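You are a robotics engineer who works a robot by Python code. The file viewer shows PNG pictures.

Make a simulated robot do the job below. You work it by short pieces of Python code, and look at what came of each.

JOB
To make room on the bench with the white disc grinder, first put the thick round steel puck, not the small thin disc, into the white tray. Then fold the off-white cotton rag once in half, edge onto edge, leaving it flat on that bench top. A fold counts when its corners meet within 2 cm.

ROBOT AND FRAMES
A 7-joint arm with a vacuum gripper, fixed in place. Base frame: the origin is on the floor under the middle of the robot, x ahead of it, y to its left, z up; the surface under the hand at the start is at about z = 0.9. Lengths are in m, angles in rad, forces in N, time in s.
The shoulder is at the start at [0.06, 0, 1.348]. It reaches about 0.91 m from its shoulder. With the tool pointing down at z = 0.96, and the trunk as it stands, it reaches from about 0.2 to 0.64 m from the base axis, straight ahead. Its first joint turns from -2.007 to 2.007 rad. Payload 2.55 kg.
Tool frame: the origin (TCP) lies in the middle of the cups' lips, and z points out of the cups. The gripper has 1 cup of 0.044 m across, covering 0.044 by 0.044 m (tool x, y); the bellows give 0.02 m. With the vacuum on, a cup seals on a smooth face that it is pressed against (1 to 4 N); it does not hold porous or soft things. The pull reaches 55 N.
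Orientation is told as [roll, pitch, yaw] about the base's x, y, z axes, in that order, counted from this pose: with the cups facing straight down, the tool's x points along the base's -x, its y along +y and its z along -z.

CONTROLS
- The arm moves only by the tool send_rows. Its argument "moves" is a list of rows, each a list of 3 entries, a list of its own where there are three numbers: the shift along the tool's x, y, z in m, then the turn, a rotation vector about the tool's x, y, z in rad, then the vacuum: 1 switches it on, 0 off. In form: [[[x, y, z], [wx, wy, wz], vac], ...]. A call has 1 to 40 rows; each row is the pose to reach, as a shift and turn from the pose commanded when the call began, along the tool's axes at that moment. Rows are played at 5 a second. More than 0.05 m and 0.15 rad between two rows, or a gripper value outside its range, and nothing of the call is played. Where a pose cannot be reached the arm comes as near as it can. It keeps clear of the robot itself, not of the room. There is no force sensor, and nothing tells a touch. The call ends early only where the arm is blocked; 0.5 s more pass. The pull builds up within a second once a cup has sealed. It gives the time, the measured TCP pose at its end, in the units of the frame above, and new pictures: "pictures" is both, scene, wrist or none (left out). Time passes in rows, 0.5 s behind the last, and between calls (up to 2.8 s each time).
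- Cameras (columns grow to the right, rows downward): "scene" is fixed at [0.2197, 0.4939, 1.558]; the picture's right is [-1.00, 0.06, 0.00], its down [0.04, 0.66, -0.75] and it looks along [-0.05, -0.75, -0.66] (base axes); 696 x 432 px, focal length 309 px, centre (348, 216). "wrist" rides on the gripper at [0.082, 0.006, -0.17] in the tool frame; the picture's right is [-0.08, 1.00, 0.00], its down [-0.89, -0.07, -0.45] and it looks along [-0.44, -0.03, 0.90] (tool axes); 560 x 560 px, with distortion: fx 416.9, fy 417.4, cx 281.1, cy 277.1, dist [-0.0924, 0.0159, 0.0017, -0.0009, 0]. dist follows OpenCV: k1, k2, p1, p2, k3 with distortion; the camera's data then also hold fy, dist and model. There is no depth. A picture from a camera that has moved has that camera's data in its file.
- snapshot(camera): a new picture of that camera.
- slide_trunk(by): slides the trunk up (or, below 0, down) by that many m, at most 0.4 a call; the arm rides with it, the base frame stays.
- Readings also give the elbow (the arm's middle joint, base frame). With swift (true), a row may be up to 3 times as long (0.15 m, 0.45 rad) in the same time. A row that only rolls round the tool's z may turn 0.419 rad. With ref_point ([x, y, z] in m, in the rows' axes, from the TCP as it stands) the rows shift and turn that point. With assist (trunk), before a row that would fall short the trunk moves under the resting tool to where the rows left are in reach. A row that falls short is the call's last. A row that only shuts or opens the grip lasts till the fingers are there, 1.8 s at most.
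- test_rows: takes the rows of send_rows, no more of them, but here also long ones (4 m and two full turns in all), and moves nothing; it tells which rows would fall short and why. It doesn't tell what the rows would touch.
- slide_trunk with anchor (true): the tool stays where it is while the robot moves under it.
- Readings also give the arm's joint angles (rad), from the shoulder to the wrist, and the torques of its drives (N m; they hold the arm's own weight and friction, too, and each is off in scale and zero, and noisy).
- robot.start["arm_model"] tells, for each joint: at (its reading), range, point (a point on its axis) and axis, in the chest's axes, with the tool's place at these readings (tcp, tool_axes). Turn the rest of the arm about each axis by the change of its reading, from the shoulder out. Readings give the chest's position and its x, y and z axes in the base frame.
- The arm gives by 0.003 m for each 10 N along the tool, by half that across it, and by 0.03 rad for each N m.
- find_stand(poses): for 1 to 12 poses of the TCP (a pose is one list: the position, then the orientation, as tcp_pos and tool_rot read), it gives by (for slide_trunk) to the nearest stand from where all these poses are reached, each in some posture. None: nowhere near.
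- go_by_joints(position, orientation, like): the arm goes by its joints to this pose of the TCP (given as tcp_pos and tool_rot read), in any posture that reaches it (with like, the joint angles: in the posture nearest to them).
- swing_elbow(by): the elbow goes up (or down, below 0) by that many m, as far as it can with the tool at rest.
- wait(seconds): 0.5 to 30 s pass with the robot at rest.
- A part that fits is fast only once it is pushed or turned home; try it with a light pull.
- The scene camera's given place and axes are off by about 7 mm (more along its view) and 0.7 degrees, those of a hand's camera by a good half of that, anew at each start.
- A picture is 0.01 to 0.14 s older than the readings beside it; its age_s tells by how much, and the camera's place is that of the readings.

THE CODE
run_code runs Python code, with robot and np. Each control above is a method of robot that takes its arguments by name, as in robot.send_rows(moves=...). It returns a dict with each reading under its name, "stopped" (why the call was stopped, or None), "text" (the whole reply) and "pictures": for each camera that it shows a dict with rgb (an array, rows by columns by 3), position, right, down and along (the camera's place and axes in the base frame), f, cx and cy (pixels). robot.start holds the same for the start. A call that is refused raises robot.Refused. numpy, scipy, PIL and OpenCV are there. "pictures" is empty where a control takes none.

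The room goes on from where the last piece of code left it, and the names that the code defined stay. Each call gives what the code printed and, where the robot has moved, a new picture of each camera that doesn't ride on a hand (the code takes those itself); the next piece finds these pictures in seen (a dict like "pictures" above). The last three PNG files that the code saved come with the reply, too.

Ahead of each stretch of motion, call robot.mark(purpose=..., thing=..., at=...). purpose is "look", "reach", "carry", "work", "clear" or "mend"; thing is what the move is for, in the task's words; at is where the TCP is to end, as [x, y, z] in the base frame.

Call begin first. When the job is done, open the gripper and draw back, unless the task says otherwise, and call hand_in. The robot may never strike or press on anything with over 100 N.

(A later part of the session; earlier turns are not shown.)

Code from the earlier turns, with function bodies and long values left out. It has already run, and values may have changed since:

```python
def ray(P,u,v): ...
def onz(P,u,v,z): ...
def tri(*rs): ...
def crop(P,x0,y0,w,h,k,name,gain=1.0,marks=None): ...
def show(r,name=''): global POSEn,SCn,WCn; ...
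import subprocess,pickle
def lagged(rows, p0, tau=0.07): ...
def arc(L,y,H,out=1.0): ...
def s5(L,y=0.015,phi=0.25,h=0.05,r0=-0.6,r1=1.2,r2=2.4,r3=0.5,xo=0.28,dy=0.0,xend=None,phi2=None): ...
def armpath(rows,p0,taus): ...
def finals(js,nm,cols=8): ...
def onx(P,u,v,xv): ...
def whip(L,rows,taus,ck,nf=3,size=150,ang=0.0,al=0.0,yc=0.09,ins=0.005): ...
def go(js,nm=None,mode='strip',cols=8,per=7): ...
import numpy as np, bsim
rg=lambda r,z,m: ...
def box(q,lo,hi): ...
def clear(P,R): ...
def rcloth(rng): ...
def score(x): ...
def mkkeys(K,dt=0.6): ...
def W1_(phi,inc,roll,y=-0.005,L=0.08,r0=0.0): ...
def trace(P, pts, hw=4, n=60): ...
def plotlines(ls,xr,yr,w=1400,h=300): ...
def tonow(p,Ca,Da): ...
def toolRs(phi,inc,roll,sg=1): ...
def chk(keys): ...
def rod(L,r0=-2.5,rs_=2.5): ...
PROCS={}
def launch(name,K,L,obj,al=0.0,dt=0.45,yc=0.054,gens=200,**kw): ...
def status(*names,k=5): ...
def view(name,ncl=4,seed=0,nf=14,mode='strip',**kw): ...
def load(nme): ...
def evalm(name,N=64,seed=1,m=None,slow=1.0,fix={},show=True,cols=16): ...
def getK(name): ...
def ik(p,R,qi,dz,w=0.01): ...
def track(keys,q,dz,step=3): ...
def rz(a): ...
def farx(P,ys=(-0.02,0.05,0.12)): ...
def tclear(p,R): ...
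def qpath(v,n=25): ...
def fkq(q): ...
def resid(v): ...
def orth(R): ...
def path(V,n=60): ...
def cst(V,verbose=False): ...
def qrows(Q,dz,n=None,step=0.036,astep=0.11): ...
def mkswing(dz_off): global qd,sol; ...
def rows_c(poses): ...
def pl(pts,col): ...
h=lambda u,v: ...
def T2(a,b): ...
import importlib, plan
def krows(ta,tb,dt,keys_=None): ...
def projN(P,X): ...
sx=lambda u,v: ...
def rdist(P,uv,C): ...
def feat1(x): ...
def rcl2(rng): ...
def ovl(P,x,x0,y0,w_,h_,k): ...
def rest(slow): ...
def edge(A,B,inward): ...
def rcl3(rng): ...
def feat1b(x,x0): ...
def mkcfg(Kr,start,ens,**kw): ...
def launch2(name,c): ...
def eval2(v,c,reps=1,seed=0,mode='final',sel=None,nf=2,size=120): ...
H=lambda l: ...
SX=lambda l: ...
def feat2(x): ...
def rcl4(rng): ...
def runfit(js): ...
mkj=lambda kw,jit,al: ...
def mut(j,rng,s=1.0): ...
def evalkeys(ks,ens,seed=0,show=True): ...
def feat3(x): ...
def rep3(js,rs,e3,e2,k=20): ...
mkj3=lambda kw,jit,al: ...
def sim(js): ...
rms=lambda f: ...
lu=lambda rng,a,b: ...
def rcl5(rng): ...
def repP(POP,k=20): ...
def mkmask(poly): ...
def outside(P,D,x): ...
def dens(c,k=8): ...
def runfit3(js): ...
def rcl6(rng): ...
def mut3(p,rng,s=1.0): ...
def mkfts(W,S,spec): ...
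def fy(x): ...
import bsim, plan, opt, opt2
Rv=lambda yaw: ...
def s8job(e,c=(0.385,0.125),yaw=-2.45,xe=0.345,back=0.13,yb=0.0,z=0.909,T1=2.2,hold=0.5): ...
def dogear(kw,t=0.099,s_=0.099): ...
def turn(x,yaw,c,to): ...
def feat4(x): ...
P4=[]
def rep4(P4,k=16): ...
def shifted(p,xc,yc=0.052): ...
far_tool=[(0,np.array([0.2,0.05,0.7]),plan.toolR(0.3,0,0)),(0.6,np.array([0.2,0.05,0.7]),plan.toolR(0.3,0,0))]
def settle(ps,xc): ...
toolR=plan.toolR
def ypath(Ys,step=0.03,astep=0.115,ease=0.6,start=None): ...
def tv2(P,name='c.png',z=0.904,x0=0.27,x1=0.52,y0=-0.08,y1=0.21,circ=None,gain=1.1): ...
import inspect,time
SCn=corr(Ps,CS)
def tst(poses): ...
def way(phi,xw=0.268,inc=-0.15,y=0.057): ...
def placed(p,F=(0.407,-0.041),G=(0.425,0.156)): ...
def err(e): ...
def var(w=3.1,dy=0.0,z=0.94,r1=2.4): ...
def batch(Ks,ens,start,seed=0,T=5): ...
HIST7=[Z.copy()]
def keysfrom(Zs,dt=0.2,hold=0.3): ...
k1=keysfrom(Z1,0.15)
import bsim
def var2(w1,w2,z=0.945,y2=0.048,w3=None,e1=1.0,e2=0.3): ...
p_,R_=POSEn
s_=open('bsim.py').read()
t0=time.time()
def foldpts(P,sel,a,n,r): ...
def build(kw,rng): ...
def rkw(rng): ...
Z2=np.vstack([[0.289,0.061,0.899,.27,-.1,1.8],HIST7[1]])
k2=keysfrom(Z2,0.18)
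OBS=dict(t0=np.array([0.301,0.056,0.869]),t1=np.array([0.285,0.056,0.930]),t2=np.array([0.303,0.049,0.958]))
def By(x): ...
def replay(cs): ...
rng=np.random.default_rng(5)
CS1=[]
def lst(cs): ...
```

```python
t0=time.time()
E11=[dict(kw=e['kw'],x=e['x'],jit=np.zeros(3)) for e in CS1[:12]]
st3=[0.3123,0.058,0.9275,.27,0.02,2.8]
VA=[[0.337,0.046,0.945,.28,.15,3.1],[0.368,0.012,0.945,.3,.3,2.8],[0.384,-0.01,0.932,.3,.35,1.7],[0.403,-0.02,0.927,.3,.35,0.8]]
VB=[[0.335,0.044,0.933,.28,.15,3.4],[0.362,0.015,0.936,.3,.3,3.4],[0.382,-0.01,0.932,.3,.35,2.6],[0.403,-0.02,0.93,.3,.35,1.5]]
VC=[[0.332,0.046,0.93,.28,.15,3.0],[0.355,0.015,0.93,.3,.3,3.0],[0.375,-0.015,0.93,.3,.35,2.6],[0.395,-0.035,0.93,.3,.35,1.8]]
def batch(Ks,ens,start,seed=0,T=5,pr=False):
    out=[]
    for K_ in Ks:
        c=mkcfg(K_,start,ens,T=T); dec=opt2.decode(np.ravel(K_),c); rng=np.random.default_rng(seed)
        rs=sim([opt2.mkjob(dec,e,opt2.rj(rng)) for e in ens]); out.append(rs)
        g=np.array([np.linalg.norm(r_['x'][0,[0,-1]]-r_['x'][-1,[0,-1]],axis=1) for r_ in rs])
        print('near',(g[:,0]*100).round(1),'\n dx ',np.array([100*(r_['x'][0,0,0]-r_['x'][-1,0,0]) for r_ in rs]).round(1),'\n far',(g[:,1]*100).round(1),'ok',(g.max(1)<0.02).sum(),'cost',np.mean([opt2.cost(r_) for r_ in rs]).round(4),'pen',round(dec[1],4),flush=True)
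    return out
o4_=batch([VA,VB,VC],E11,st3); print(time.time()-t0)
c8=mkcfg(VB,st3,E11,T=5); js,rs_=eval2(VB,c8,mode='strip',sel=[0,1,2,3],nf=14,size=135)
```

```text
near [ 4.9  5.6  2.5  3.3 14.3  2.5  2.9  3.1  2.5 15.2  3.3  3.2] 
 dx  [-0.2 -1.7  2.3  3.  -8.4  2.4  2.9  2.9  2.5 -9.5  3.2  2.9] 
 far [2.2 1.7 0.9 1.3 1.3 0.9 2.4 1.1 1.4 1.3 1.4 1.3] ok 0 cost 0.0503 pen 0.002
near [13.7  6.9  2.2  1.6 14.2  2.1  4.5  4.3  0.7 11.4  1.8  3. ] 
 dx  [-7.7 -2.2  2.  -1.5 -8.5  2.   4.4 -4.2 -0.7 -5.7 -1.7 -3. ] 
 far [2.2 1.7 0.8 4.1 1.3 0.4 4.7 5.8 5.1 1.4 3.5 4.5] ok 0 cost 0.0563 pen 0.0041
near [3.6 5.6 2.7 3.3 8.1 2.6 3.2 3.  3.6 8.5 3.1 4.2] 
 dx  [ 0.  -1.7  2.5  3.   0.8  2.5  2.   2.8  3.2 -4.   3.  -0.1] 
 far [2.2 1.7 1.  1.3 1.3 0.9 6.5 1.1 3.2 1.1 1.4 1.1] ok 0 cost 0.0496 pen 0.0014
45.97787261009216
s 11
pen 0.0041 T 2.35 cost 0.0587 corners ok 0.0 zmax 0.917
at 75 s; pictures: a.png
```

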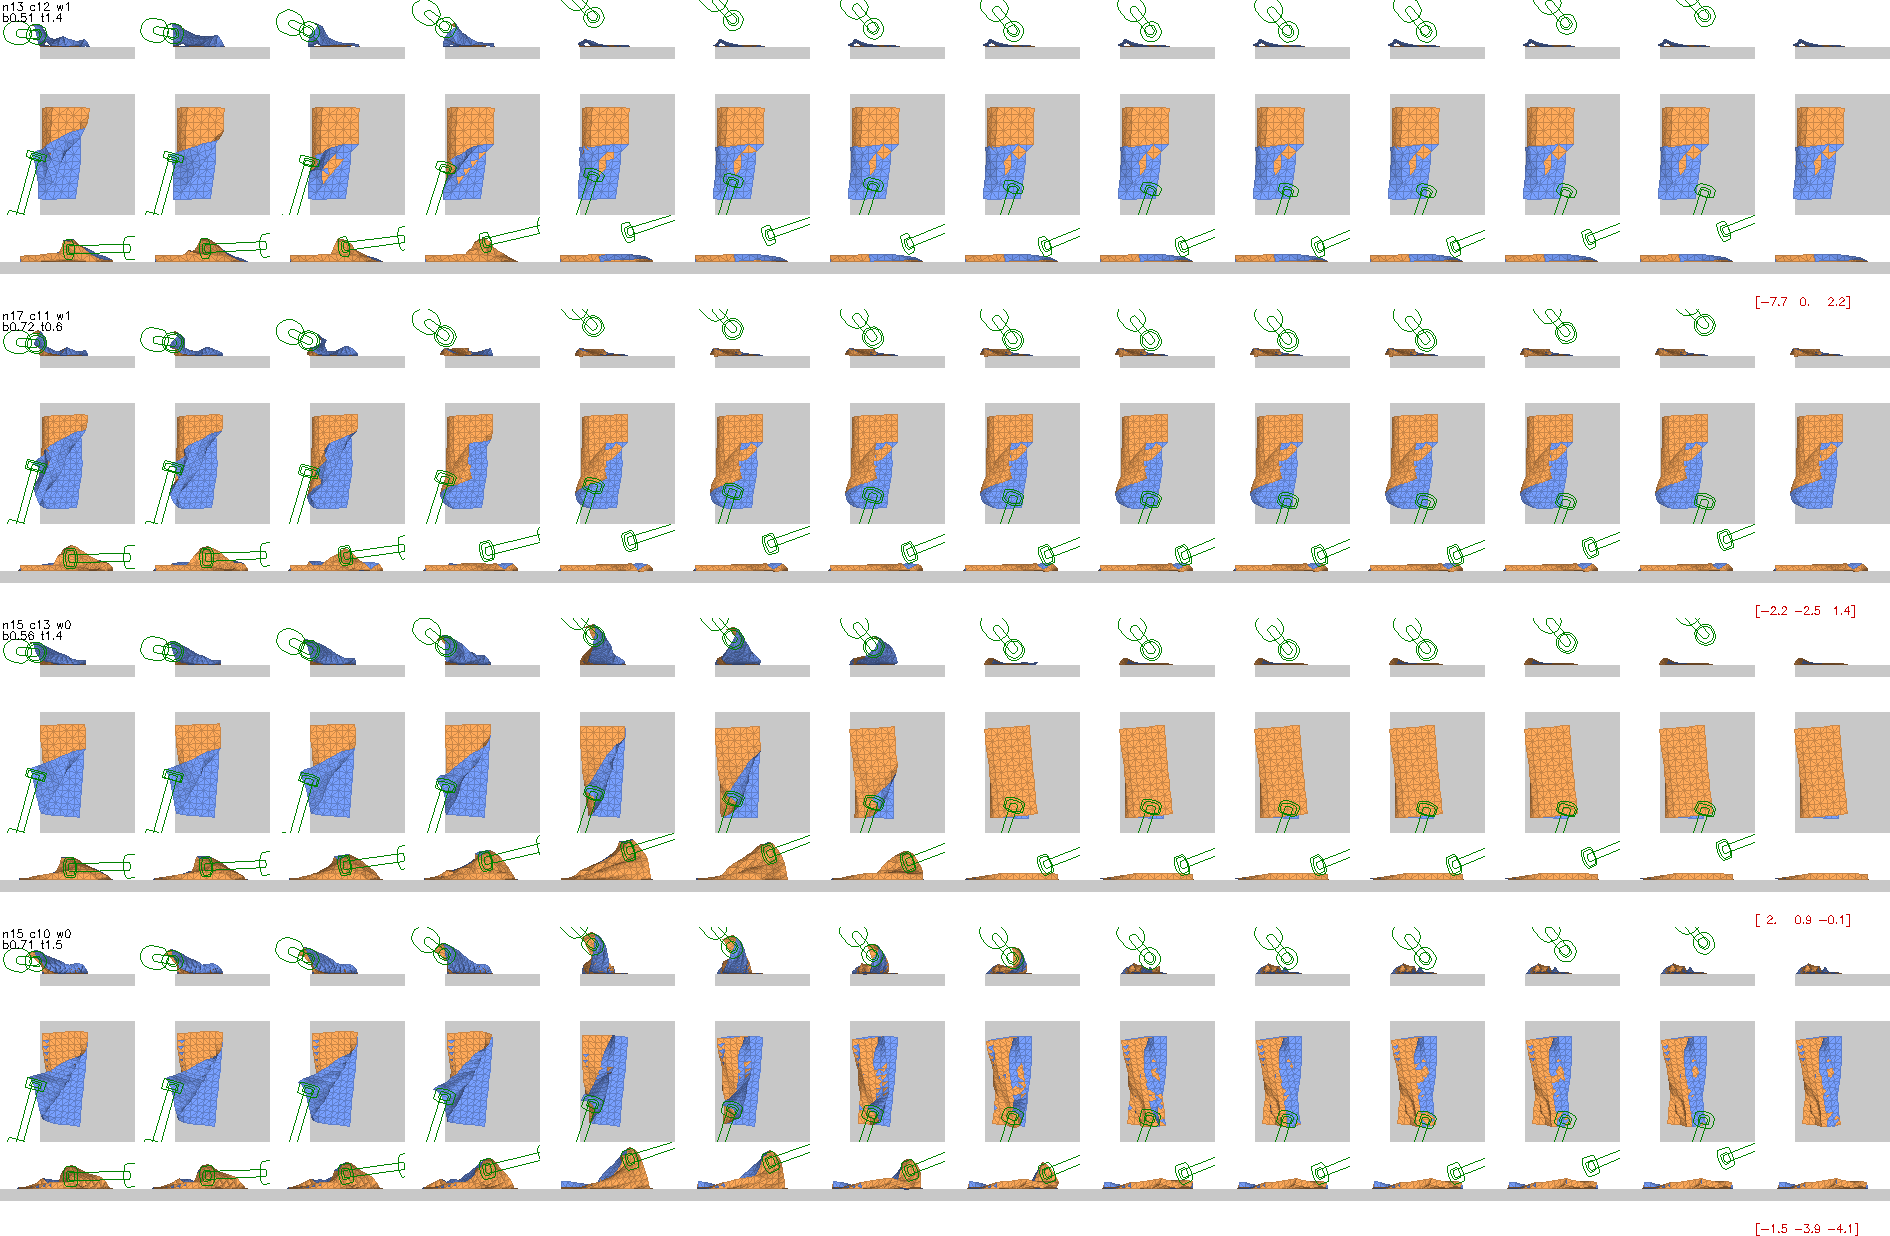

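```python
t0=time.time()
def mkf(items):
    O=[];D=[];U0=[];U1=[];Wg=[]
    for cam,uv,u0,u1,w in items:
        o,d=ray(WCn,*h(*uv)) if cam=='w' else ray(SCn,*sx(*uv)); O.append(o);D.append(d);U0.append(u0);U1.append(u1);Wg.append(w)
    return tuple(np.array(a,float) for a in (O,D,U0,U1,Wg))
fts2=dict(hem=mkf([('w',(683,660),0,0,1),('s',(843,225),0,0,1),('s',(815,252),0.03,0.25,1),('s',(775,292),0.1,0.35,1),('s',(740,330),0.2,0.45,1),('s',(703,371),0.25,0.55,1),('s',(655,394),0.3,0.65,1),('s',(600,425),0.4,0.75,1),('s',(545,460),0.55,0.8,1),('s',(522,530),0.7,0.95,.5),('s',(510,613),1,1,1)]),
 ym=mkf([('w',(558,668),0.03,0.25,1),('w',(500,705),0.08,0.35,1),('w',(440,750),0.12,0.4,1),('w',(380,815),0.2,0.5,1),('w',(325,860),0.25,0.55,1),('w',(260,873),0.3,0.6,1),('w',(174,850),0.45,0.65,1),('s',(836,200),0.1,0.4,1),('s',(826,165),0.25,0.5,1),('s',(814,128),0.45,0.65,1),('s',(720,135),0.7,0.9,.5),('s',(635,143),1,1,1)]),
 yp=mkf([('s',(640,598),0.1,0.4,.5),('s',(780,567),0.4,0.6,.5)]))
def resid(x,fts):
    n=len(x); cur=dict(hem=x[0],ym=x[:,0],yp=x[:,-1]); out=[]
    for nm,(O,D,U0,U1,Wg) in fts.items():
        c=cur[nm]; u=(U0[:,None]+(U1-U0)[:,None]*np.linspace(0,1,25))*(n-1); i0=np.minimum(u.astype(int),n-2); t=u-i0
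        w=c[i0]*(1-t[...,None])+c[i0+1]*t[...,None]-O[:,None]; w-=(w*D[:,None]).sum(-1)[...,None]*D[:,None]; out.append(np.sqrt((w*w).sum(-1).min(1))*Wg)
    return np.concatenate(out)
pose3=(np.array(st3[:3]),toolR(*st3[3:]))
def nudge(cs):
    rs=sim([dict(x=e['x'],kw=e['kw'],fts=fts2,pose=pose3) for e in cs]); out=[]
    for e,r_ in zip(cs,rs):
        E=np.nan_to_num(resid(r_['x'],fts2),nan=1); out.append(dict(kw=e['kw'],x=r_['x'],jit=np.zeros(3),E=E,err=E.mean()+0.25*E[:2].mean()))
    return out
N1=nudge(CS1[:48]); N1.sort(key=lambda e:e['err'])
def lst2(cs):
    for e in cs: k=e['kw']; print(round(e['err']*1000,1),(e['E'][:2]*1000).round(),'n',k['n'],k['flip'],k['warp'],'c',round(k['c'],4),'mut',round(k['mut'],2),'muc',round(k['muc'],2),'sh',round(k['shear'],2),'L',k['parts'][0,1].round(3),e['x'][0,0].round(3))
lst2(N1[:16]); print(N1[0]['E'].round(3)); print(time.time()-t0)
```

```text
7.7 [12. 10.] n 17 3 1 c 0.0107 mut 0.55 muc 0.99 sh 0.49 L -0.019 [0.313 0.049 0.951]
9.7 [11. 14.] n 15 2 1 c 0.0128 mut 0.79 muc 0.68 sh 0.45 L -0.015 [0.314 0.058 0.956]
9.7 [11. 12.] n 15 3 0 c 0.0106 mut 1.01 muc 0.62 sh 0.43 L -0.018 [0.311 0.054 0.952]
9.8 [14. 12.] n 13 3 1 c 0.0115 mut 1.08 muc 0.96 sh 0.99 L -0.016 [0.315 0.049 0.951]
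10.6 [18. 21.] n 13 3 1 c 0.0154 mut 1.21 muc 0.86 sh 0.87 L -0.018 [0.318 0.06  0.951]
12.0 [21. 22.] n 17 2 1 c 0.0086 mut 1.08 muc 0.84 sh 0.27 L -0.014 [0.319 0.059 0.947]
12.1 [19. 22.] n 17 0 0 c 0.0112 mut 1.79 muc 0.51 sh 0.99 L -0.02 [0.293 0.062 0.947]
12.3 [22. 13.] n 13 3 0 c 0.0104 mut 0.77 muc 0.47 sh 0.43 L -0.014 [0.32  0.036 0.943]
12.5 [21. 25.] n 15 2 0 c 0.0156 mut 1.44 muc 0.83 sh 0.77 L -0.012 [0.306 0.069 0.945]
13.4 [24. 27.] n 19 3 1 c 0.0128 mut 1.67 muc 0.91 sh 0.53 L -0.016 [0.326 0.061 0.95 ]
13.4 [18. 21.] n 15 1 0 c 0.0118 mut 1.59 muc 0.73 sh 0.63 L -0.02 [0.304 0.063 0.945]
13.5 [22. 24.] n 19 0 1 c 0.0094 mut 1.29 muc 0.96 sh 0.69 L -0.015 [0.294 0.063 0.943]
13.7 [30. 15.] n 19 0 0 c 0.0086 mut 0.85 muc 0.5 sh 0.77 L -0.021 [0.302 0.027 0.91 ]
14.4 [23. 26.] n 15 0 0 c 0.0093 mut 1.58 muc 0.87 sh 0.69 L -0.015 [0.287 0.053 0.937]
14.5 [22. 25.] n 15 2 1 c 0.01 mut 1.61 muc 0.68 sh 1.0 L -0.022 [0.288 0.059 0.943]
14.5 [29. 19.] n 13 1 1 c 0.0086 mut 0.77 muc 0.76 sh 1.0 L -0.02 [0.325 0.035 0.94 ]
[0.012 0.01  0.002 0.001 0.003 0.004 0.006 0.001 0.005 0.    0.004 0.002 0.01  0.016 0.008 0.006 0.004 0.004 0.006 0.01  0.001 0.001 0.007 0.001 0.   ]
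37.4431848526001
at 75 s; pictures: none, as the robot has not moved
```

```python
s_=open('bsim.py').read(); open('bsim_old.py','w').write(s_)
s_=s_.replace("Q=np.zeros((N,N)); cot=","Q=np.zeros((N,N)); KR=[]; cot=")
s_=s_.replace("Q[np.ix_([a,b,c,d],[a,b,c,d])]+=np.outer(K,K)/(l*l)","Q[np.ix_([a,b,c,d],[a,b,c,d])]+=np.outer(K,K)/(l*l); kr=np.zeros(N); kr[[a,b,c,d]]=K/(l*l); KR.append(kr)")
s_=s_.replace("sp.csr_matrix(Q*9.81/l**2)); return","sp.csr_matrix(Q*9.81/l**2),sp.csr_matrix(np.array(KR))); return")
s_=s_.replace("DEF=dict(ks=1,","DEF=dict(km=1e5,ks=1,")
s_=s_.replace("ne=len(s.E)\n","ne=len(s.E)\n        s.K=sp.block_diag([m[5] for m in ms],'csr'); s.KT=s.K.T.tocsr(); s.kb=np.concatenate([np.full(m[5].shape[0],9.81*c['c']**3) for m,c in zip(ms,cf)]); s.km=np.concatenate([np.full(m[5].shape[0],1/c['km']**2) for m,c in zip(ms,cf)])\n",1)
s_=s_.replace("f=-(s.Q@(x+0.003*v))-","mm=s.K@(x+0.003*v); f=-(s.KT@(mm*(s.kb/np.sqrt(1+dot(mm,mm)*s.km))[:,None]))-")
open('bsim.py','w').write(s_)
import importlib; bsim=importlib.reload(bsim)
t0=time.time(); rng=np.random.default_rng(7)
def remesh(x,kw0,kw):
    from scipy.interpolate import RectBivariateSpline as RB
    n=len(x); u=np.linspace(0,1,n); v=np.linspace(0,1,kw['n']); return np.stack([RB(u,u,x[...,k],kx=2,ky=2)(v,v) for k in range(3)],-1)
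def rkw2(rng):
    kw=rkw(rng); kw.update(n=int(rng.choice([11,13,15,17])),c=float(rng.uniform(0.011,0.024)),km=float(np.exp(rng.uniform(np.log(25),np.log(300)))),mut=float(rng.uniform(0.6,1.8)))
    pa=kw['parts'].copy(); pa[0,1]=-rng.uniform(0.012,0.026); kw['parts']=pa; return kw
CS2=[]
for i in range(96):
    kw=rkw2(rng); CS2.append(dict(kw=kw,xi=build(kw,rng)))
replay(CS2); CS2.sort(key=lambda e:e['err'])
def lst(cs):
    for e in cs: k=e['kw']; print((e['E']*1000).round().astype(int),round(e['err'],3),'n',k['n'],k['flip'],k['warp'],'c',round(k['c'],4),'km',round(k.get('km',0)),'mut',round(k['mut'],2),'muc',round(k['muc'],2),'L',k['parts'][0,1].round(3),e['x'][0,0].round(3),round(1000*resid(e['x'],fts2).mean(),1))
lst(CS2[:20]); print(time.time()-t0)
```

```text
Traceback (most recent call last):
  File "code163", line 9, in <module>
    import importlib; bsim=importlib.reload(bsim)
                           ~~~~~~~~~~~~~~~~^^^^^^
ImportError: module bsim not in sys.modules
at 75 s; pictures: none, as the robot has not moved
```

```python
s_=open('bsim.py').read(); print([s_.count(k) for k in ('KR.append','np.array(KR)','km=1e5','s.KT=','mm=s.K@')])
t0=time.time(); rng=np.random.default_rng(7)
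def rkw2(rng):
    kw=rkw(rng); kw.update(n=int(rng.choice([11,13,15,17])),c=float(rng.uniform(0.011,0.024)),km=float(np.exp(rng.uniform(np.log(25),np.log(300)))),mut=float(rng.uniform(0.6,1.8)))
    pa=kw['parts'].copy(); pa[0,1]=-rng.uniform(0.012,0.026); kw['parts']=pa; return kw
CS2=[]
for i in range(96):
    kw=rkw2(rng); CS2.append(dict(kw=kw,xi=build(kw,rng)))
replay(CS2); CS2.sort(key=lambda e:e['err'])
def lst(cs):
    for e in cs: k=e['kw']; print((e['E']*1000).round().astype(int),round(e['err'],3),'n',k['n'],k['flip'],k['warp'],'c',round(k['c'],4),'km',round(k.get('km',0)),'mut',round(k['mut'],2),'muc',round(k['muc'],2),'L',k['parts'][0,1].round(3),e['x'][0,0].round(3),round(1000*resid(e['x'],fts2).mean(),1))
lst(CS2[:20]); print(time.time()-t0)
```

```text
[1, 1, 1, 1, 1]
[ 7 12 16  7  1  1] 0.03 n 17 2 0 c 0.0143 km 231 mut 1.27 muc 0.48 L -0.025 [0.303 0.063 0.951] 7.1
[ 4 11 22  4  1  2] 0.033 n 15 0 0 c 0.0148 km 266 mut 1.49 muc 0.78 L -0.015 [0.294 0.064 0.946] 6.5
[11 19 17  5  1 10] 0.038 n 15 3 0 c 0.0181 km 82 mut 0.77 muc 0.72 L -0.026 [0.3   0.065 0.952] 8.1
[12 17 21  6  1  8] 0.042 n 15 3 0 c 0.0139 km 109 mut 1.16 muc 0.46 L -0.018 [0.295 0.063 0.945] 9.7
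[14 19 15  7  8  9] 0.042 n 15 3 1 c 0.0111 km 282 mut 0.66 muc 0.45 L -0.023 [0.307 0.06  0.949] 8.3
[10  9 24  8  2 15] 0.043 n 15 3 0 c 0.0149 km 154 mut 1.17 muc 0.77 L -0.017 [0.318 0.066 0.951] 6.1
[13 14 23  5  1 23] 0.047 n 15 2 0 c 0.0128 km 288 mut 0.65 muc 0.91 L -0.025 [0.291 0.063 0.944] 9.7
[12 17 24  8  8  7] 0.049 n 17 1 1 c 0.0238 km 46 mut 1.37 muc 0.79 L -0.021 [0.296 0.069 0.948] 9.4
[11 15 18  9  7 31] 0.049 n 11 2 1 c 0.0214 km 80 mut 0.96 muc 0.51 L -0.016 [0.316 0.061 0.957] 5.7
[16 20 19 11  9  6] 0.049 n 11 2 1 c 0.0154 km 31 mut 0.9 muc 0.77 L -0.02 [0.299 0.064 0.947] 8.3
[18 20 19 15  2 10] 0.05 n 13 3 0 c 0.0152 km 69 mut 0.7 muc 0.41 L -0.015 [0.32  0.058 0.957] 8.2
[13 10 22 13  1 38] 0.052 n 11 2 0 c 0.0198 km 240 mut 1.1 muc 0.99 L -0.02 [0.325 0.045 0.955] 9.6
[15 19 24 14  2  9] 0.052 n 13 3 0 c 0.0221 km 36 mut 1.23 muc 0.95 L -0.021 [0.291 0.068 0.951] 9.8
[14 21 25 11  3  6] 0.053 n 13 3 0 c 0.019 km 96 mut 1.03 muc 0.36 L -0.014 [0.287 0.066 0.948] 8.1
[17 22 22 10 10  2] 0.053 n 13 3 1 c 0.0157 km 262 mut 0.62 muc 0.46 L -0.025 [0.319 0.063 0.951] 6.7
[15 24 24  5  8  6] 0.053 n 15 2 1 c 0.0114 km 81 mut 1.03 muc 0.76 L -0.026 [0.302 0.063 0.938] 10.2
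[11 21 15 15  8 33] 0.053 n 11 2 1 c 0.0161 km 250 mut 0.92 muc 0.87 L -0.023 [0.318 0.046 0.955] 7.2
[12 21 33  4  1  2] 0.053 n 17 2 0 c 0.0147 km 46 mut 0.71 muc 0.52 L -0.014 [0.322 0.072 0.944] 11.2
[15 22 23  7  9  9] 0.054 n 13 3 1 c 0.0172 km 154 mut 1.43 muc 0.59 L -0.012 [0.295 0.067 0.946] 10.1
[11 18 28  6  3 20] 0.054 n 15 1 0 c 0.0233 km 25 mut 1.44 muc 0.82 L -0.013 [0.284 0.065 0.945] 12.1
129.49112963676453
at 75 s; pictures: none, as the robot has not moved
```

```python
t0=time.time()
POP7=nudge(CS2[:48])+N1[:4]; POP7.sort(key=lambda e:e['err']); POP7=POP7[:24]
def mut(e,rng):
    kw=dict(e['kw']); kw.setdefault('km',300)
    for k,s,lo,hi in (('c',.12,.009,.026),('km',.35,25,500),('mut',.2,.55,2.),('muc',.2,.3,1.1),('shear',.3,.1,1.)): kw[k]=float(np.clip(kw[k]*np.exp(rng.normal(0,s)),lo,hi))
    pa=kw['parts'].copy(); pa[0,1]=np.clip(pa[0,1]+rng.normal(0,0.003),-0.028,-0.011); kw['parts']=pa
    return dict(kw=kw,x=e['x'])
for g in range(3):
    ch=nudge([mut(e,rng) for e in POP7 for _ in range(2)])
    for i in range(len(POP7)): POP7[i]=min([POP7[i],ch[2*i],ch[2*i+1]],key=lambda e:e['err'])
    print(g,np.sort([round(e['err']*1000,1) for e in POP7]),round(time.time()-t0))
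POP7.sort(key=lambda e:e['err'])
def lst2(cs):
    for e in cs: k=e['kw']; print(round(e['err']*1000,1),(e['E'][:2]*1000).round(),'n',k['n'],k['flip'],k['warp'],'c',round(k['c'],4),'km',round(k.get('km',0)),'mut',round(k['mut'],2),'muc',round(k['muc'],2),'sh',round(k['shear'],2),'L',k['parts'][0,1].round(3),e['x'][0,0].round(3))
lst2(POP7)
```

```text
0 [ 6.6  7.7  8.4  9.1  9.2  9.5  9.5  9.7  9.7  9.7 10.3 10.8 11.3 12.1 13.  13.2 13.5 13.8 13.9 14.1 14.4 14.4 14.7 15.1] 55
1 [ 6.6  7.7  8.4  9.1  9.1  9.4  9.5  9.7  9.7  9.7 10.3 10.8 11.3 12.1 13.  13.2 13.5 13.5 13.6 13.8 14.1 14.4 14.7 14.8] 82
2 [ 6.6  7.7  8.4  9.   9.1  9.4  9.5  9.7  9.7  9.7 10.3 10.7 11.1 12.1 13.  13.1 13.2 13.2 13.5 13.8 14.1 14.2 14.4 14.7] 113
6.6 [8. 7.] n 15 0 1 c 0.013 km 28 mut 1.82 muc 0.35 sh 0.63 L -0.011 [0.303 0.047 0.947]
7.7 [12. 10.] n 17 3 1 c 0.0107 km 0 mut 0.55 muc 0.99 sh 0.49 L -0.019 [0.313 0.049 0.951]
8.4 [12. 15.] n 17 3 0 c 0.019 km 86 mut 1.43 muc 1.04 sh 0.17 L -0.02 [0.31  0.059 0.951]
9.0 [13. 18.] n 11 2 1 c 0.0212 km 126 mut 1.27 muc 0.51 sh 0.71 L -0.017 [0.317 0.06  0.956]
9.1 [13. 15.] n 15 2 1 c 0.0114 km 81 mut 1.03 muc 0.76 sh 0.46 L -0.026 [0.314 0.056 0.952]
9.4 [14. 11.] n 13 3 1 c 0.0105 km 432 mut 0.99 muc 0.74 sh 1.0 L -0.025 [0.315 0.047 0.951]
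9.5 [11. 15.] n 13 3 0 c 0.0242 km 38 mut 0.91 muc 0.81 sh 0.74 L -0.021 [0.302 0.061 0.952]
9.7 [11. 14.] n 15 2 1 c 0.0128 km 0 mut 0.79 muc 0.68 sh 0.45 L -0.015 [0.314 0.058 0.956]
9.7 [11. 13.] n 13 1 0 c 0.0161 km 43 mut 1.1 muc 0.59 sh 0.43 L -0.022 [0.303 0.058 0.951]
9.7 [11. 12.] n 15 3 0 c 0.0106 km 0 mut 1.01 muc 0.62 sh 0.43 L -0.018 [0.311 0.054 0.952]
10.3 [17. 19.] n 15 3 0 c 0.0123 km 118 mut 0.96 muc 0.45 sh 0.4 L -0.015 [0.316 0.059 0.949]
10.7 [16. 13.] n 11 2 1 c 0.0149 km 500 mut 1.0 muc 0.86 sh 0.41 L -0.025 [0.318 0.046 0.954]
11.1 [14. 15.] n 13 3 0 c 0.0139 km 65 mut 0.55 muc 0.46 sh 0.85 L -0.011 [0.316 0.055 0.952]
12.1 [13. 15.] n 13 3 1 c 0.0113 km 65 mut 1.02 muc 0.92 sh 0.26 L -0.014 [0.312 0.058 0.95 ]
13.0 [20. 24.] n 13 2 1 c 0.018 km 52 mut 1.31 muc 0.78 sh 0.32 L -0.027 [0.31  0.068 0.947]
13.1 [22. 27.] n 11 2 1 c 0.0161 km 59 mut 1.04 muc 0.5 sh 0.64 L -0.02 [0.316 0.068 0.946]
13.2 [23. 24.] n 15 3 1 c 0.0113 km 337 mut 0.55 muc 0.43 sh 0.26 L -0.025 [0.313 0.061 0.94 ]
13.2 [13. 22.] n 17 1 1 c 0.0258 km 40 mut 1.58 muc 0.64 sh 0.35 L -0.022 [0.31  0.073 0.958]
13.5 [22. 27.] n 13 3 1 c 0.0157 km 262 mut 0.62 muc 0.46 sh 0.31 L -0.025 [0.323 0.065 0.95 ]
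13.8 [24. 16.] n 11 2 0 c 0.0173 km 207 mut 1.05 muc 1.0 sh 0.28 L -0.021 [0.322 0.036 0.945]
14.1 [26. 30.] n 15 1 0 c 0.0233 km 25 mut 1.44 muc 0.82 sh 0.63 L -0.013 [0.327 0.064 0.949]
14.2 [25. 26.] n 17 2 0 c 0.0176 km 55 mut 0.86 muc 0.56 sh 0.51 L -0.011 [0.327 0.056 0.949]
14.4 [26. 31.] n 15 3 0 c 0.0149 km 154 mut 1.17 muc 0.77 sh 0.69 L -0.017 [0.325 0.068 0.949]
14.7 [27. 27.] n 13 1 0 c 0.026 km 89 mut 1.27 muc 0.45 sh 0.29 L -0.019 [0.329 0.056 0.948]
at 75 s; pictures: none, as the robot has not moved
```

```python
open('opt3.py','w').write('''
import os
os.environ['OMP_NUM_THREADS']='1';os.environ['OPENBLAS_NUM_THREADS']='1'
import sys,pickle,time,numpy as np,bsim,multiprocessing as mp
from plan import *
from opt import toolRv
from scipy.interpolate import PchipInterpolator
from scipy.spatial.transform import Rotation as Rot
def decode(v,cfg):
    K=np.array(v,float).reshape(-1,7); dur=np.clip(K[:,0],0.2,1.2); pen=0.02*np.abs(dur-K[:,0]).sum(); K=np.vstack([cfg['start'],K[:,1:]])
    K[:,4]=np.clip(K[:,4],-0.2,1.4); K[:,3]=np.clip(K[:,3],-0.3,1.2); K[:,5]=np.clip(K[:,5],0.3,5.5)
    for i in range(1,len(K)):
        for it in range(60):
            if clear(K[i:i+1,:3],toolRv(K[i:i+1,3:]))[0]>0.003: break
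            if K[i,2]<0.927 and K[i,0]>0.305: K[i,2]+=0.002
            else: K[i,4]+=0.02
            pen+=1e-4
    Rk=Rot.from_matrix(toolRv(K[:,3:])); dur=np.maximum(dur,np.maximum((Rk[:-1].inv()*Rk[1:]).magnitude()/1.9,np.linalg.norm(np.diff(K[:,:3],axis=0),axis=1)/0.5))
    ts=np.r_[0,0.1,0.1+np.cumsum(dur)]; K=np.vstack([K[0],K]); tt=np.arange(0,ts[-1]+0.0499,0.05); Y=PchipInterpolator(ts,K)(np.minimum(tt,ts[-1])); P=Y[:,:3].copy(); R=toolRv(Y[:,3:])
    pen+=3*max(0,0.001-clear(P,R).min())+0.002*dur.sum()+0.1*max(0,0.205-(P[:,0]-0.27*R[:,0,2]).min())*10
    return [(t,p,r) for t,p,r in zip(tt,P,R)],pen,Y
def cost(r):
    x=r['x']; n=len(x)
    if not np.isfinite(x).all() or x[...,2].mean()<0.86: return 0.15
    g=np.linalg.norm(x[0,[0,-1]]-x[-1,[0,-1]],axis=1); m=int(n*0.4)
    nz=np.cross(x[1:m+1,:-1]-x[:m,:-1],x[:m,1:]-x[:m,:-1]); nz=nz[...,2]/np.linalg.norm(nz,axis=-1); bad=(nz>-0.5).mean()
    return 0.5*min(g.max(),0.08)+0.15*min(g.min(),0.05)+0.006*np.clip((g.max()-0.014)/0.006,0,1)+0.02*min(1,bad/0.06)+0.05*bad
def mkjob(dec,e,jit):
    keys,pen,Y=dec
    return dict(x=e['x'],kw=e['kw'],keys=[(t,p+jit*min(1,t/0.6),r) for t,p,r in keys],nf=2,sig=14,pen=pen)
def rj(rng): return rng.normal(0,1,3)*[0.001,0.0015,0.0015]
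def run(js):
    with np.errstate(all='ignore'):
        try: return np.array([cost(r) for r in bsim.runjobs(js)])
        except Exception as e: return np.full(len(js),0.1)
'''+open('opt2.py').read()[open('opt2.py').read().index("if __name__"):])
import types
opt3=types.ModuleType('opt3'); src=open('opt3.py').read(); src=src[:src.index("if __name__")].replace(',bsim,',',').replace('from plan import *','').replace('from opt import toolRv','')
opt3.__dict__.update(clear=plan.clear,toolRv=opt.toolRv); exec(src,opt3.__dict__)
E12=[dict(kw=e['kw'],x=e['x']) for e in POP7[:12]+CS2[:6]+CS1[2:4]]
def batch3(Ks,ens,start,seed=0):
    out=[]
    for K_ in Ks:
        dec=opt3.decode(np.ravel(K_),dict(start=np.array(start))); rng=np.random.default_rng(seed)
        rs=sim([opt3.mkjob(dec,e,opt3.rj(rng)) for e in ens]); out.append(rs)
        g=np.array([np.linalg.norm(r_['x'][0,[0,-1]]-r_['x'][-1,[0,-1]],axis=1) for r_ in rs]); cs=np.array([opt3.cost(r_) for r_ in rs])
        print('T',round(dec[0][-1][0],2),'pen',round(dec[1],4),'cost',cs.mean().round(4),'flat',(cs<0.033).sum(),'ok',(g.max(1)<0.02).sum(),'\n near',(g[:,0]*100).round().astype(int),'\n far ',(g[:,1]*100).round().astype(int),flush=True)
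    return out
t0=time.time()
U1=[[0.5,0.325,0.04,0.929,.4,.25,3.5],[0.25,0.375,0.005,0.932,.5,.45,3.8],[0.25,0.42,-0.02,0.95,.55,.6,3.8]]
U2=[[0.5,0.325,0.04,0.929,.4,.25,3.5],[0.9,0.365,0.01,0.932,.5,.45,4.4],[0.6,0.41,-0.02,0.935,.55,.6,4.0]]
U3=[[0.2,0.35,0.025,0.932,.42,.3,2.9],[0.2,0.40,-0.005,0.94,.5,.55,2.9],[0.25,0.43,-0.02,0.96,.55,.7,2.9]]
U4=[[0.6,0.318,0.03,0.929,.35,.2,3.7],[0.6,0.35,0.01,0.932,.5,.45,4.4],[0.3,0.41,-0.02,0.935,.55,.6,4.4]]
o5_=batch3([U1,U2,U3,U4],E12,st3); print(time.time()-t0)
```

```text
T 1.1 pen 0.0204 cost 0.0562 flat 5 ok 1 
 near [ 5  6 14  3  7  4  0 13  5  7  4  5  3  5 12  4 10 14 11  6] 
 far  [1 2 1 2 2 1 0 2 2 2 2 1 2 2 2 1 1 1 1 1]
T 2.1 pen 0.0275 cost 0.0666 flat 2 ok 1 
 near [ 2  6 15  5  9  6  0 13  6  9  6  5  7  5 11  9 10 14 11  6] 
 far  [1 2 1 2 2 1 0 2 1 1 1 1 3 2 2 1 1 1 1 2]
T 0.75 pen 0.0013 cost 0.0458 flat 9 ok 1 
 near [ 5  6  3  2  7  4  0  7  4  5  8 11  3  4  3  4 11  3  3  5] 
 far  [1 2 1 1 2 1 0 2 2 2 1 1 1 1 2 2 1 1 1 2]
T 1.6 pen 0.0039 cost 0.0707 flat 3 ok 2 
 near [ 2 10 14  2 11 11  0 13  8 14  9  5  5  3 14  7 11 14 11  6] 
 far  [1 2 1 1 2 1 0 2 2 1 2 1 1 1 1 2 1 1 1 1]
57.444496393203735
at 75 s; pictures: none, as the robot has not moved
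```

```python
def strip3(K_,ens,start,sel,nf=14,mode='strip'):
    dec=opt3.decode(np.ravel(K_),dict(start=np.array(start))); rng=np.random.default_rng(0); es=[ens[i] for i in sel]
    js=[dict(opt3.mkjob(dec,e,opt3.rj(rng)),o=(0.38,0.055,0.92),size=135,nf=nf,span=0.26) for e in es]
    for j in js: j['kw']=dict(j['kw'],front=(mode=='strip'))
    return go(js,[(f"n{e['kw']['n']} c{e['kw']['c']*1e3:.0f}",f"t{e['kw']['mut']:.1f}") for e in es],mode=mode,cols=10,per=4)
_=strip3(U3,E12,st3,[0,2,3,5,8,12,13,15])
def launch3(name,c,script='opt3.py'):
    pickle.dump(c,open(name+'.cfg','wb'))
    for ext in ('.stop','.out'):
        if os.path.exists(name+ext): os.remove(name+ext)
    PROCS[name]=subprocess.Popen([sys.executable,script,name],stdout=open(name+'.log','w'),stderr=subprocess.STDOUT)
K0=np.array([[0.25,0.345,0.03,0.935,.42,.3,2.9],[0.2,0.39,0.0,0.945,.5,.55,2.9],[0.25,0.425,-0.02,0.95,.55,.7,2.9]])
launch3('M1',dict(v0=K0.ravel(),scale=np.tile([0.08,0.012,0.012,0.008,0.12,0.12,0.3],3),start=np.array(st3),ens=E12,gens=200,decay=0.985))
```

```text
s 10
at 75 s; pictures: a.png, b.png
```

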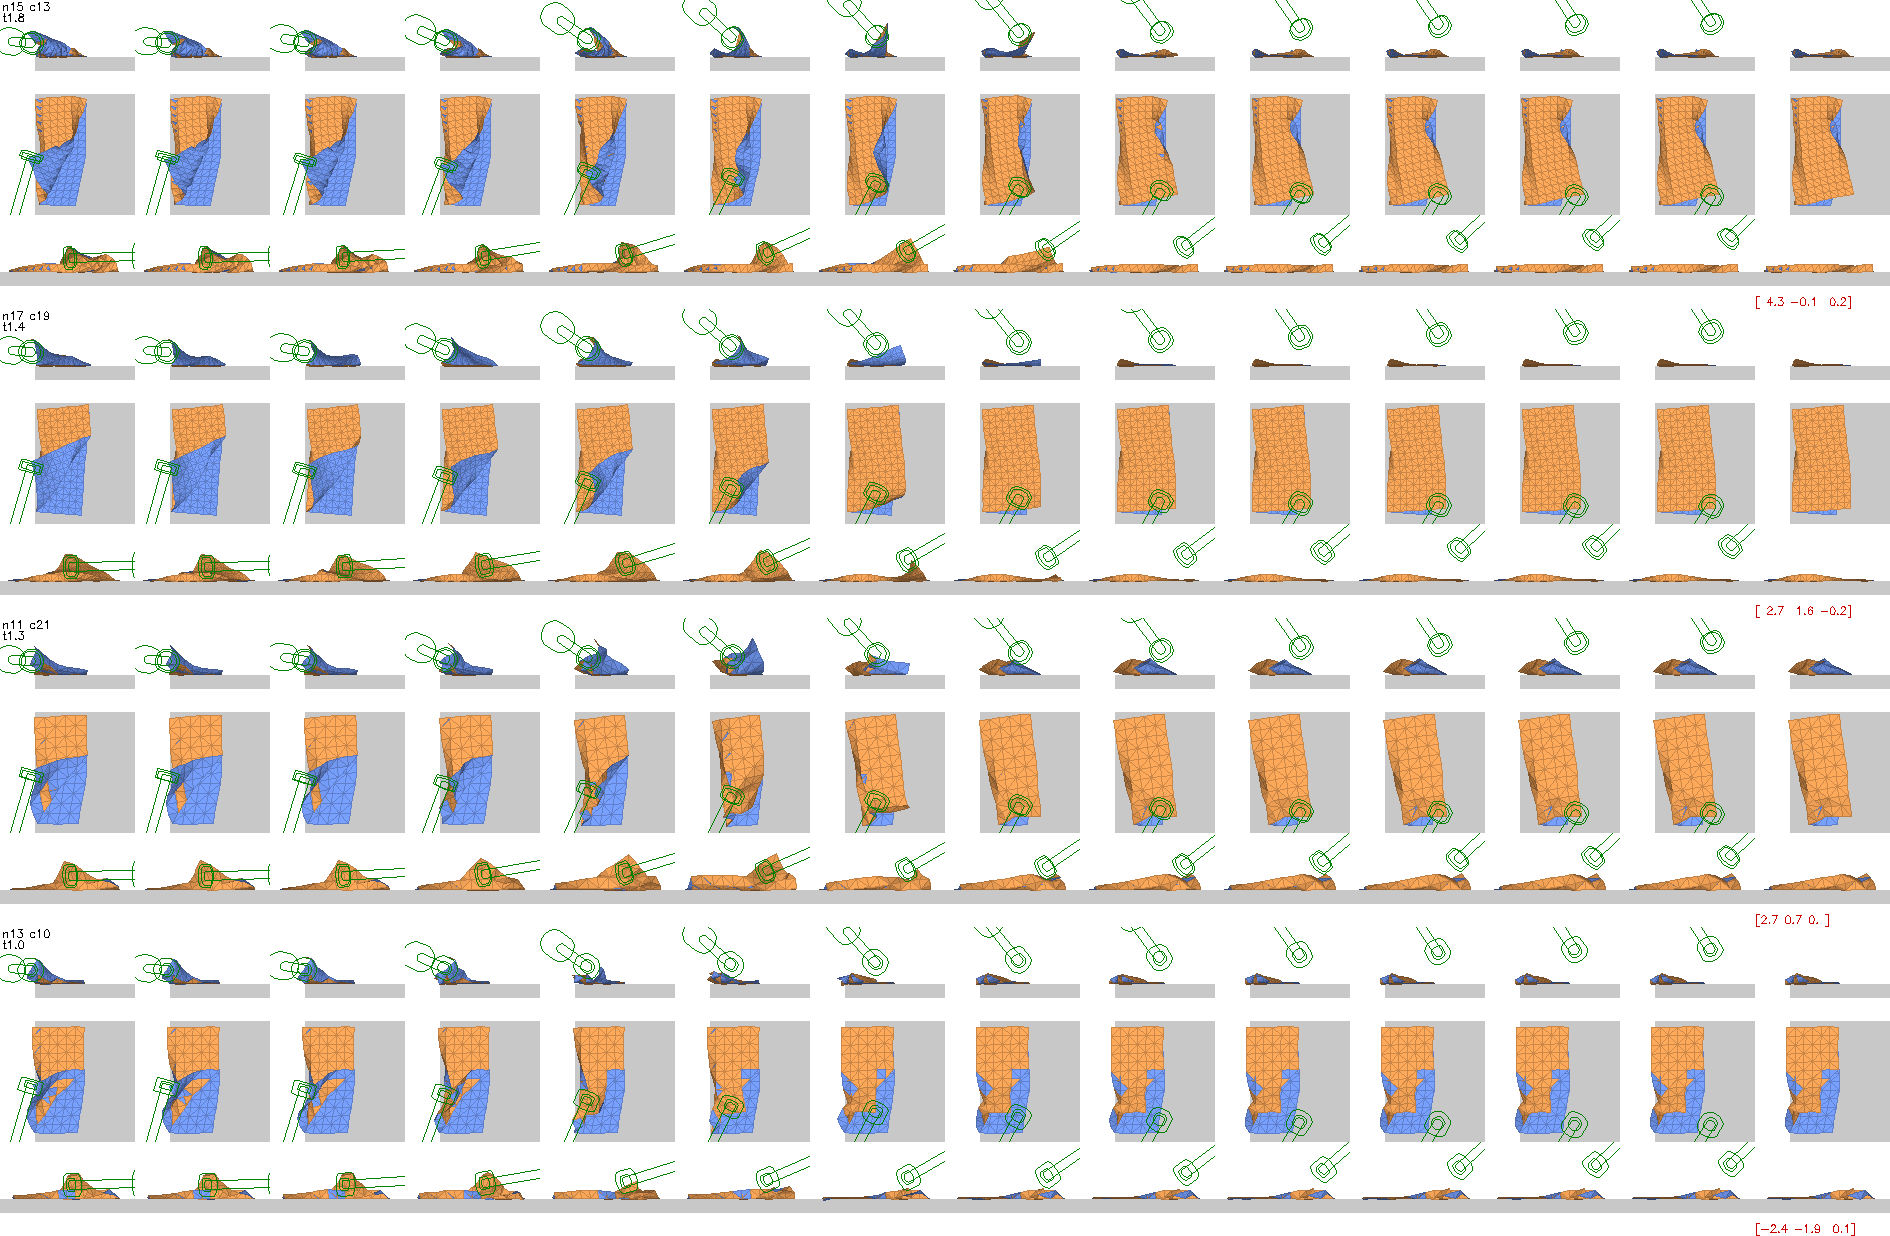

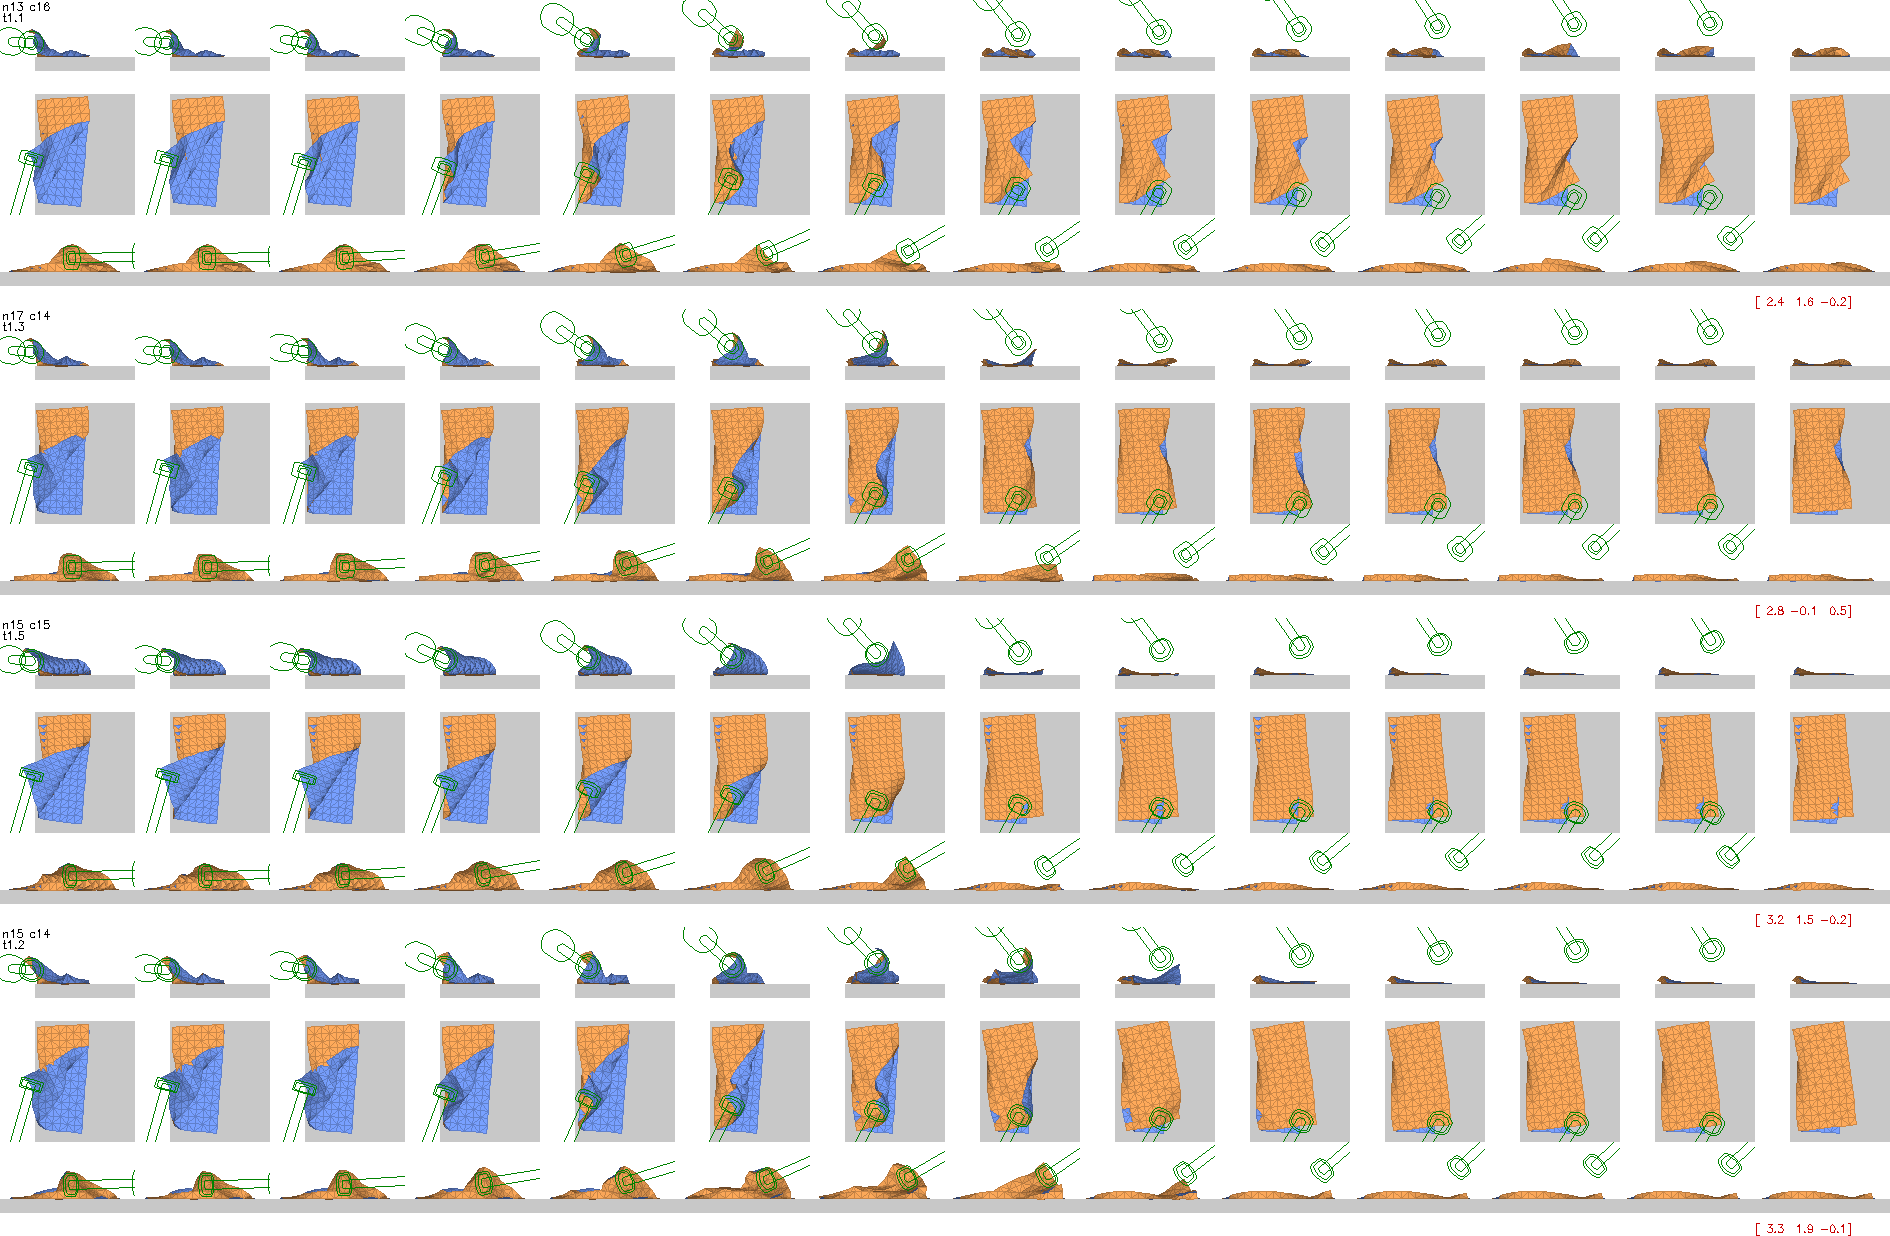

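```python
time.sleep(280); status('M1',k=3); o=pickle.load(open('M1.out','rb')); print(o['m'].reshape(-1,7).round(3))
```

```text
M1 8 None
[[0.053 0.054 0.049]
 [0.015 0.017 0.012]
 [0.057 0.005 0.062]]
[[ 0.201  0.36   0.025  0.93   0.387  0.216  2.875]
 [ 0.258  0.387 -0.005  0.949  0.505  0.514  2.845]
 [ 0.253  0.413 -0.016  0.954  0.571  0.718  3.04 ]]
at 75 s; pictures: none, as the robot has not moved
```

```python
time.sleep(280); status('M1',k=3); o=pickle.load(open('M1.out','rb')); print(o['m'].reshape(-1,7).round(3))
```

```text
M1 16 None
[[0.053 0.054 0.049 0.045 0.052 0.036]
 [0.015 0.017 0.01  0.002 0.02  0.001]
 [0.057 0.005 0.062 0.115 0.016 0.156]]
[[ 0.22   0.368  0.028  0.93   0.442  0.343  3.005]
 [ 0.28   0.396 -0.006  0.958  0.447  0.488  2.796]
 [ 0.353  0.419 -0.009  0.954  0.655  0.665  3.165]]
at 75 s; pictures: none, as the robot has not moved
```

```python
open('M1.stop','w').close(); PROCS['M1'].terminate(); subprocess.run(['pkill','-f','opt3.py']); t0=time.time()
Km=np.mean(o['ms'][-3:],0).reshape(-1,7)
V1=[[0.2,0.385,0.015,0.93,.5,.36,2.9],[0.25,0.415,-0.005,0.95,.55,.6,2.9]]
V2=[[0.2,0.368,0.025,0.929,.45,.3,3.0],[0.2,0.415,-0.005,0.932,.6,.55,3.1]]
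V3=[[0.2,0.368,0.015,0.929,.45,.3,3.0],[0.2,0.405,-0.03,0.932,.6,.55,3.1]]
V4=[[0.2,0.36,0.025,0.94,.42,.25,3.0],[0.2,0.41,-0.01,0.95,.55,.5,3.0]]
V5=[[0.3,0.312,0.042,0.929,.3,.15,3.25],[0.2,0.368,0.018,0.93,.45,.38,3.4],[0.2,0.415,-0.01,0.94,.6,.6,3.4]]
o6_=batch3([Km,V1,V2,V3,V4,V5],E12,st3); print(time.time()-t0)
```

```text
T 1.0 pen 0.0017 cost 0.0462 flat 9 ok 3 
 near [ 2  6  3  4  7  6  0  5  4  6  8 10  3  3  4  3 11  1  3  4] 
 far  [1 2 1 2 2 1 0 2 2 1 1 1 1 1 2 1 1 1 1 1]
T 0.6 pen 0.0009 cost 0.0432 flat 9 ok 2 
 near [ 2  6  4  5  7  4  0  4  4  4  4 10  3  4  5  4  9  3  3  5] 
 far  [1 2 1 2 2 1 0 2 2 2 1 1 1 1 2 2 1 1 1 2]
T 0.5 pen 0.0008 cost 0.0444 flat 8 ok 1 
 near [ 5  6  4  5  6  4  0  4  4  4  4 10  3  4  5  4 10  3  4  6] 
 far  [1 2 1 2 2 1 0 2 2 2 1 1 1 2 2 2 1 1 1 2]
T 0.5 pen 0.0008 cost 0.0426 flat 10 ok 1 
 near [ 3  6  3  4  7  4  1  3  4  4  4  6  3  4  4  4 10  3  3  5] 
 far  [1 2 1 2 2 1 0 2 2 2 1 1 1 1 2 1 1 1 1 1]
T 0.5 pen 0.0008 cost 0.0435 flat 9 ok 1 
 near [ 5  6  3  5  7  5  0  7  4  4  4 11  3  3  3  4 11  3  3  6] 
 far  [1 2 1 2 2 1 0 2 2 1 1 1 1 1 2 2 1 1 1 2]
T 0.8 pen 0.0018 cost 0.0523 flat 7 ok 1 
 near [ 5  6 14  4  8  4  0  7  6  6  4 10  4  3 12  4 11  3  3  7] 
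 far  [1 2 1 2 2 1 0 2 2 5 2 1 1 1 2 2 1 1 1 2]
48.92535996437073
at 75 s; pictures: none, as the robot has not moved
```

```python
t0=time.time()
V6=[[0.2,0.358,0.008,0.929,.42,.25,2.95],[0.2,0.39,-0.045,0.932,.55,.5,3.0]]
V7=[[0.2,0.365,0.01,0.932,.45,.28,2.6],[0.2,0.395,-0.03,0.934,.55,.5,2.3]]
V8=[[0.2,0.372,0.005,0.93,.48,.33,2.9],[0.2,0.385,-0.025,0.945,.55,.5,2.9]]
V9=[[0.2,0.35,0.0,0.93,.42,.25,2.9],[0.2,0.375,-0.05,0.935,.55,.45,2.9]]
o7_=batch3([V6,V7,V8,V9],E12,st3); print(time.time()-t0)
_=strip3(V6,E12,st3,range(20),nf=2,mode='final')
```

```text
T 0.5 pen 0.0008 cost 0.0472 flat 8 ok 3 
 near [ 2  6  3  1  5  4  0  6  8  4  7  5  3  3  3  5 11  3  3  4] 
 far  [1 2 1 1 2 1 0 2 2 3 1 1 1 1 1 1 1 1 1 1]
T 0.55 pen 0.0008 cost 0.0436 flat 9 ok 3 
 near [ 2  6  3  0  6  4  0  5  6  3  4 10  3  3  3  3 11  3  3  4] 
 far  [1 2 1 1 2 1 0 2 2 1 1 1 1 1 1 1 1 1 1 1]
T 0.5 pen 0.0008 cost 0.0444 flat 9 ok 3 
 near [ 2  6  3  1  7  4  0  5  6  4  5  6  3  3  3  3 11  3  3  4] 
 far  [1 2 1 1 2 1 0 2 2 3 1 1 1 1 1 1 1 1 1 1]
T 0.5 pen 0.0008 cost 0.0595 flat 5 ok 3 
 near [ 2  6  3  1  8  4  0 10 11  8 10  8  3  3  5  5  8  9  3  6] 
 far  [1 2 1 1 2 1 0 2 2 3 1 1 1 1 1 1 1 1 1 3]
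41.07267880439758
s 13
at 75 s; pictures: a.png
```

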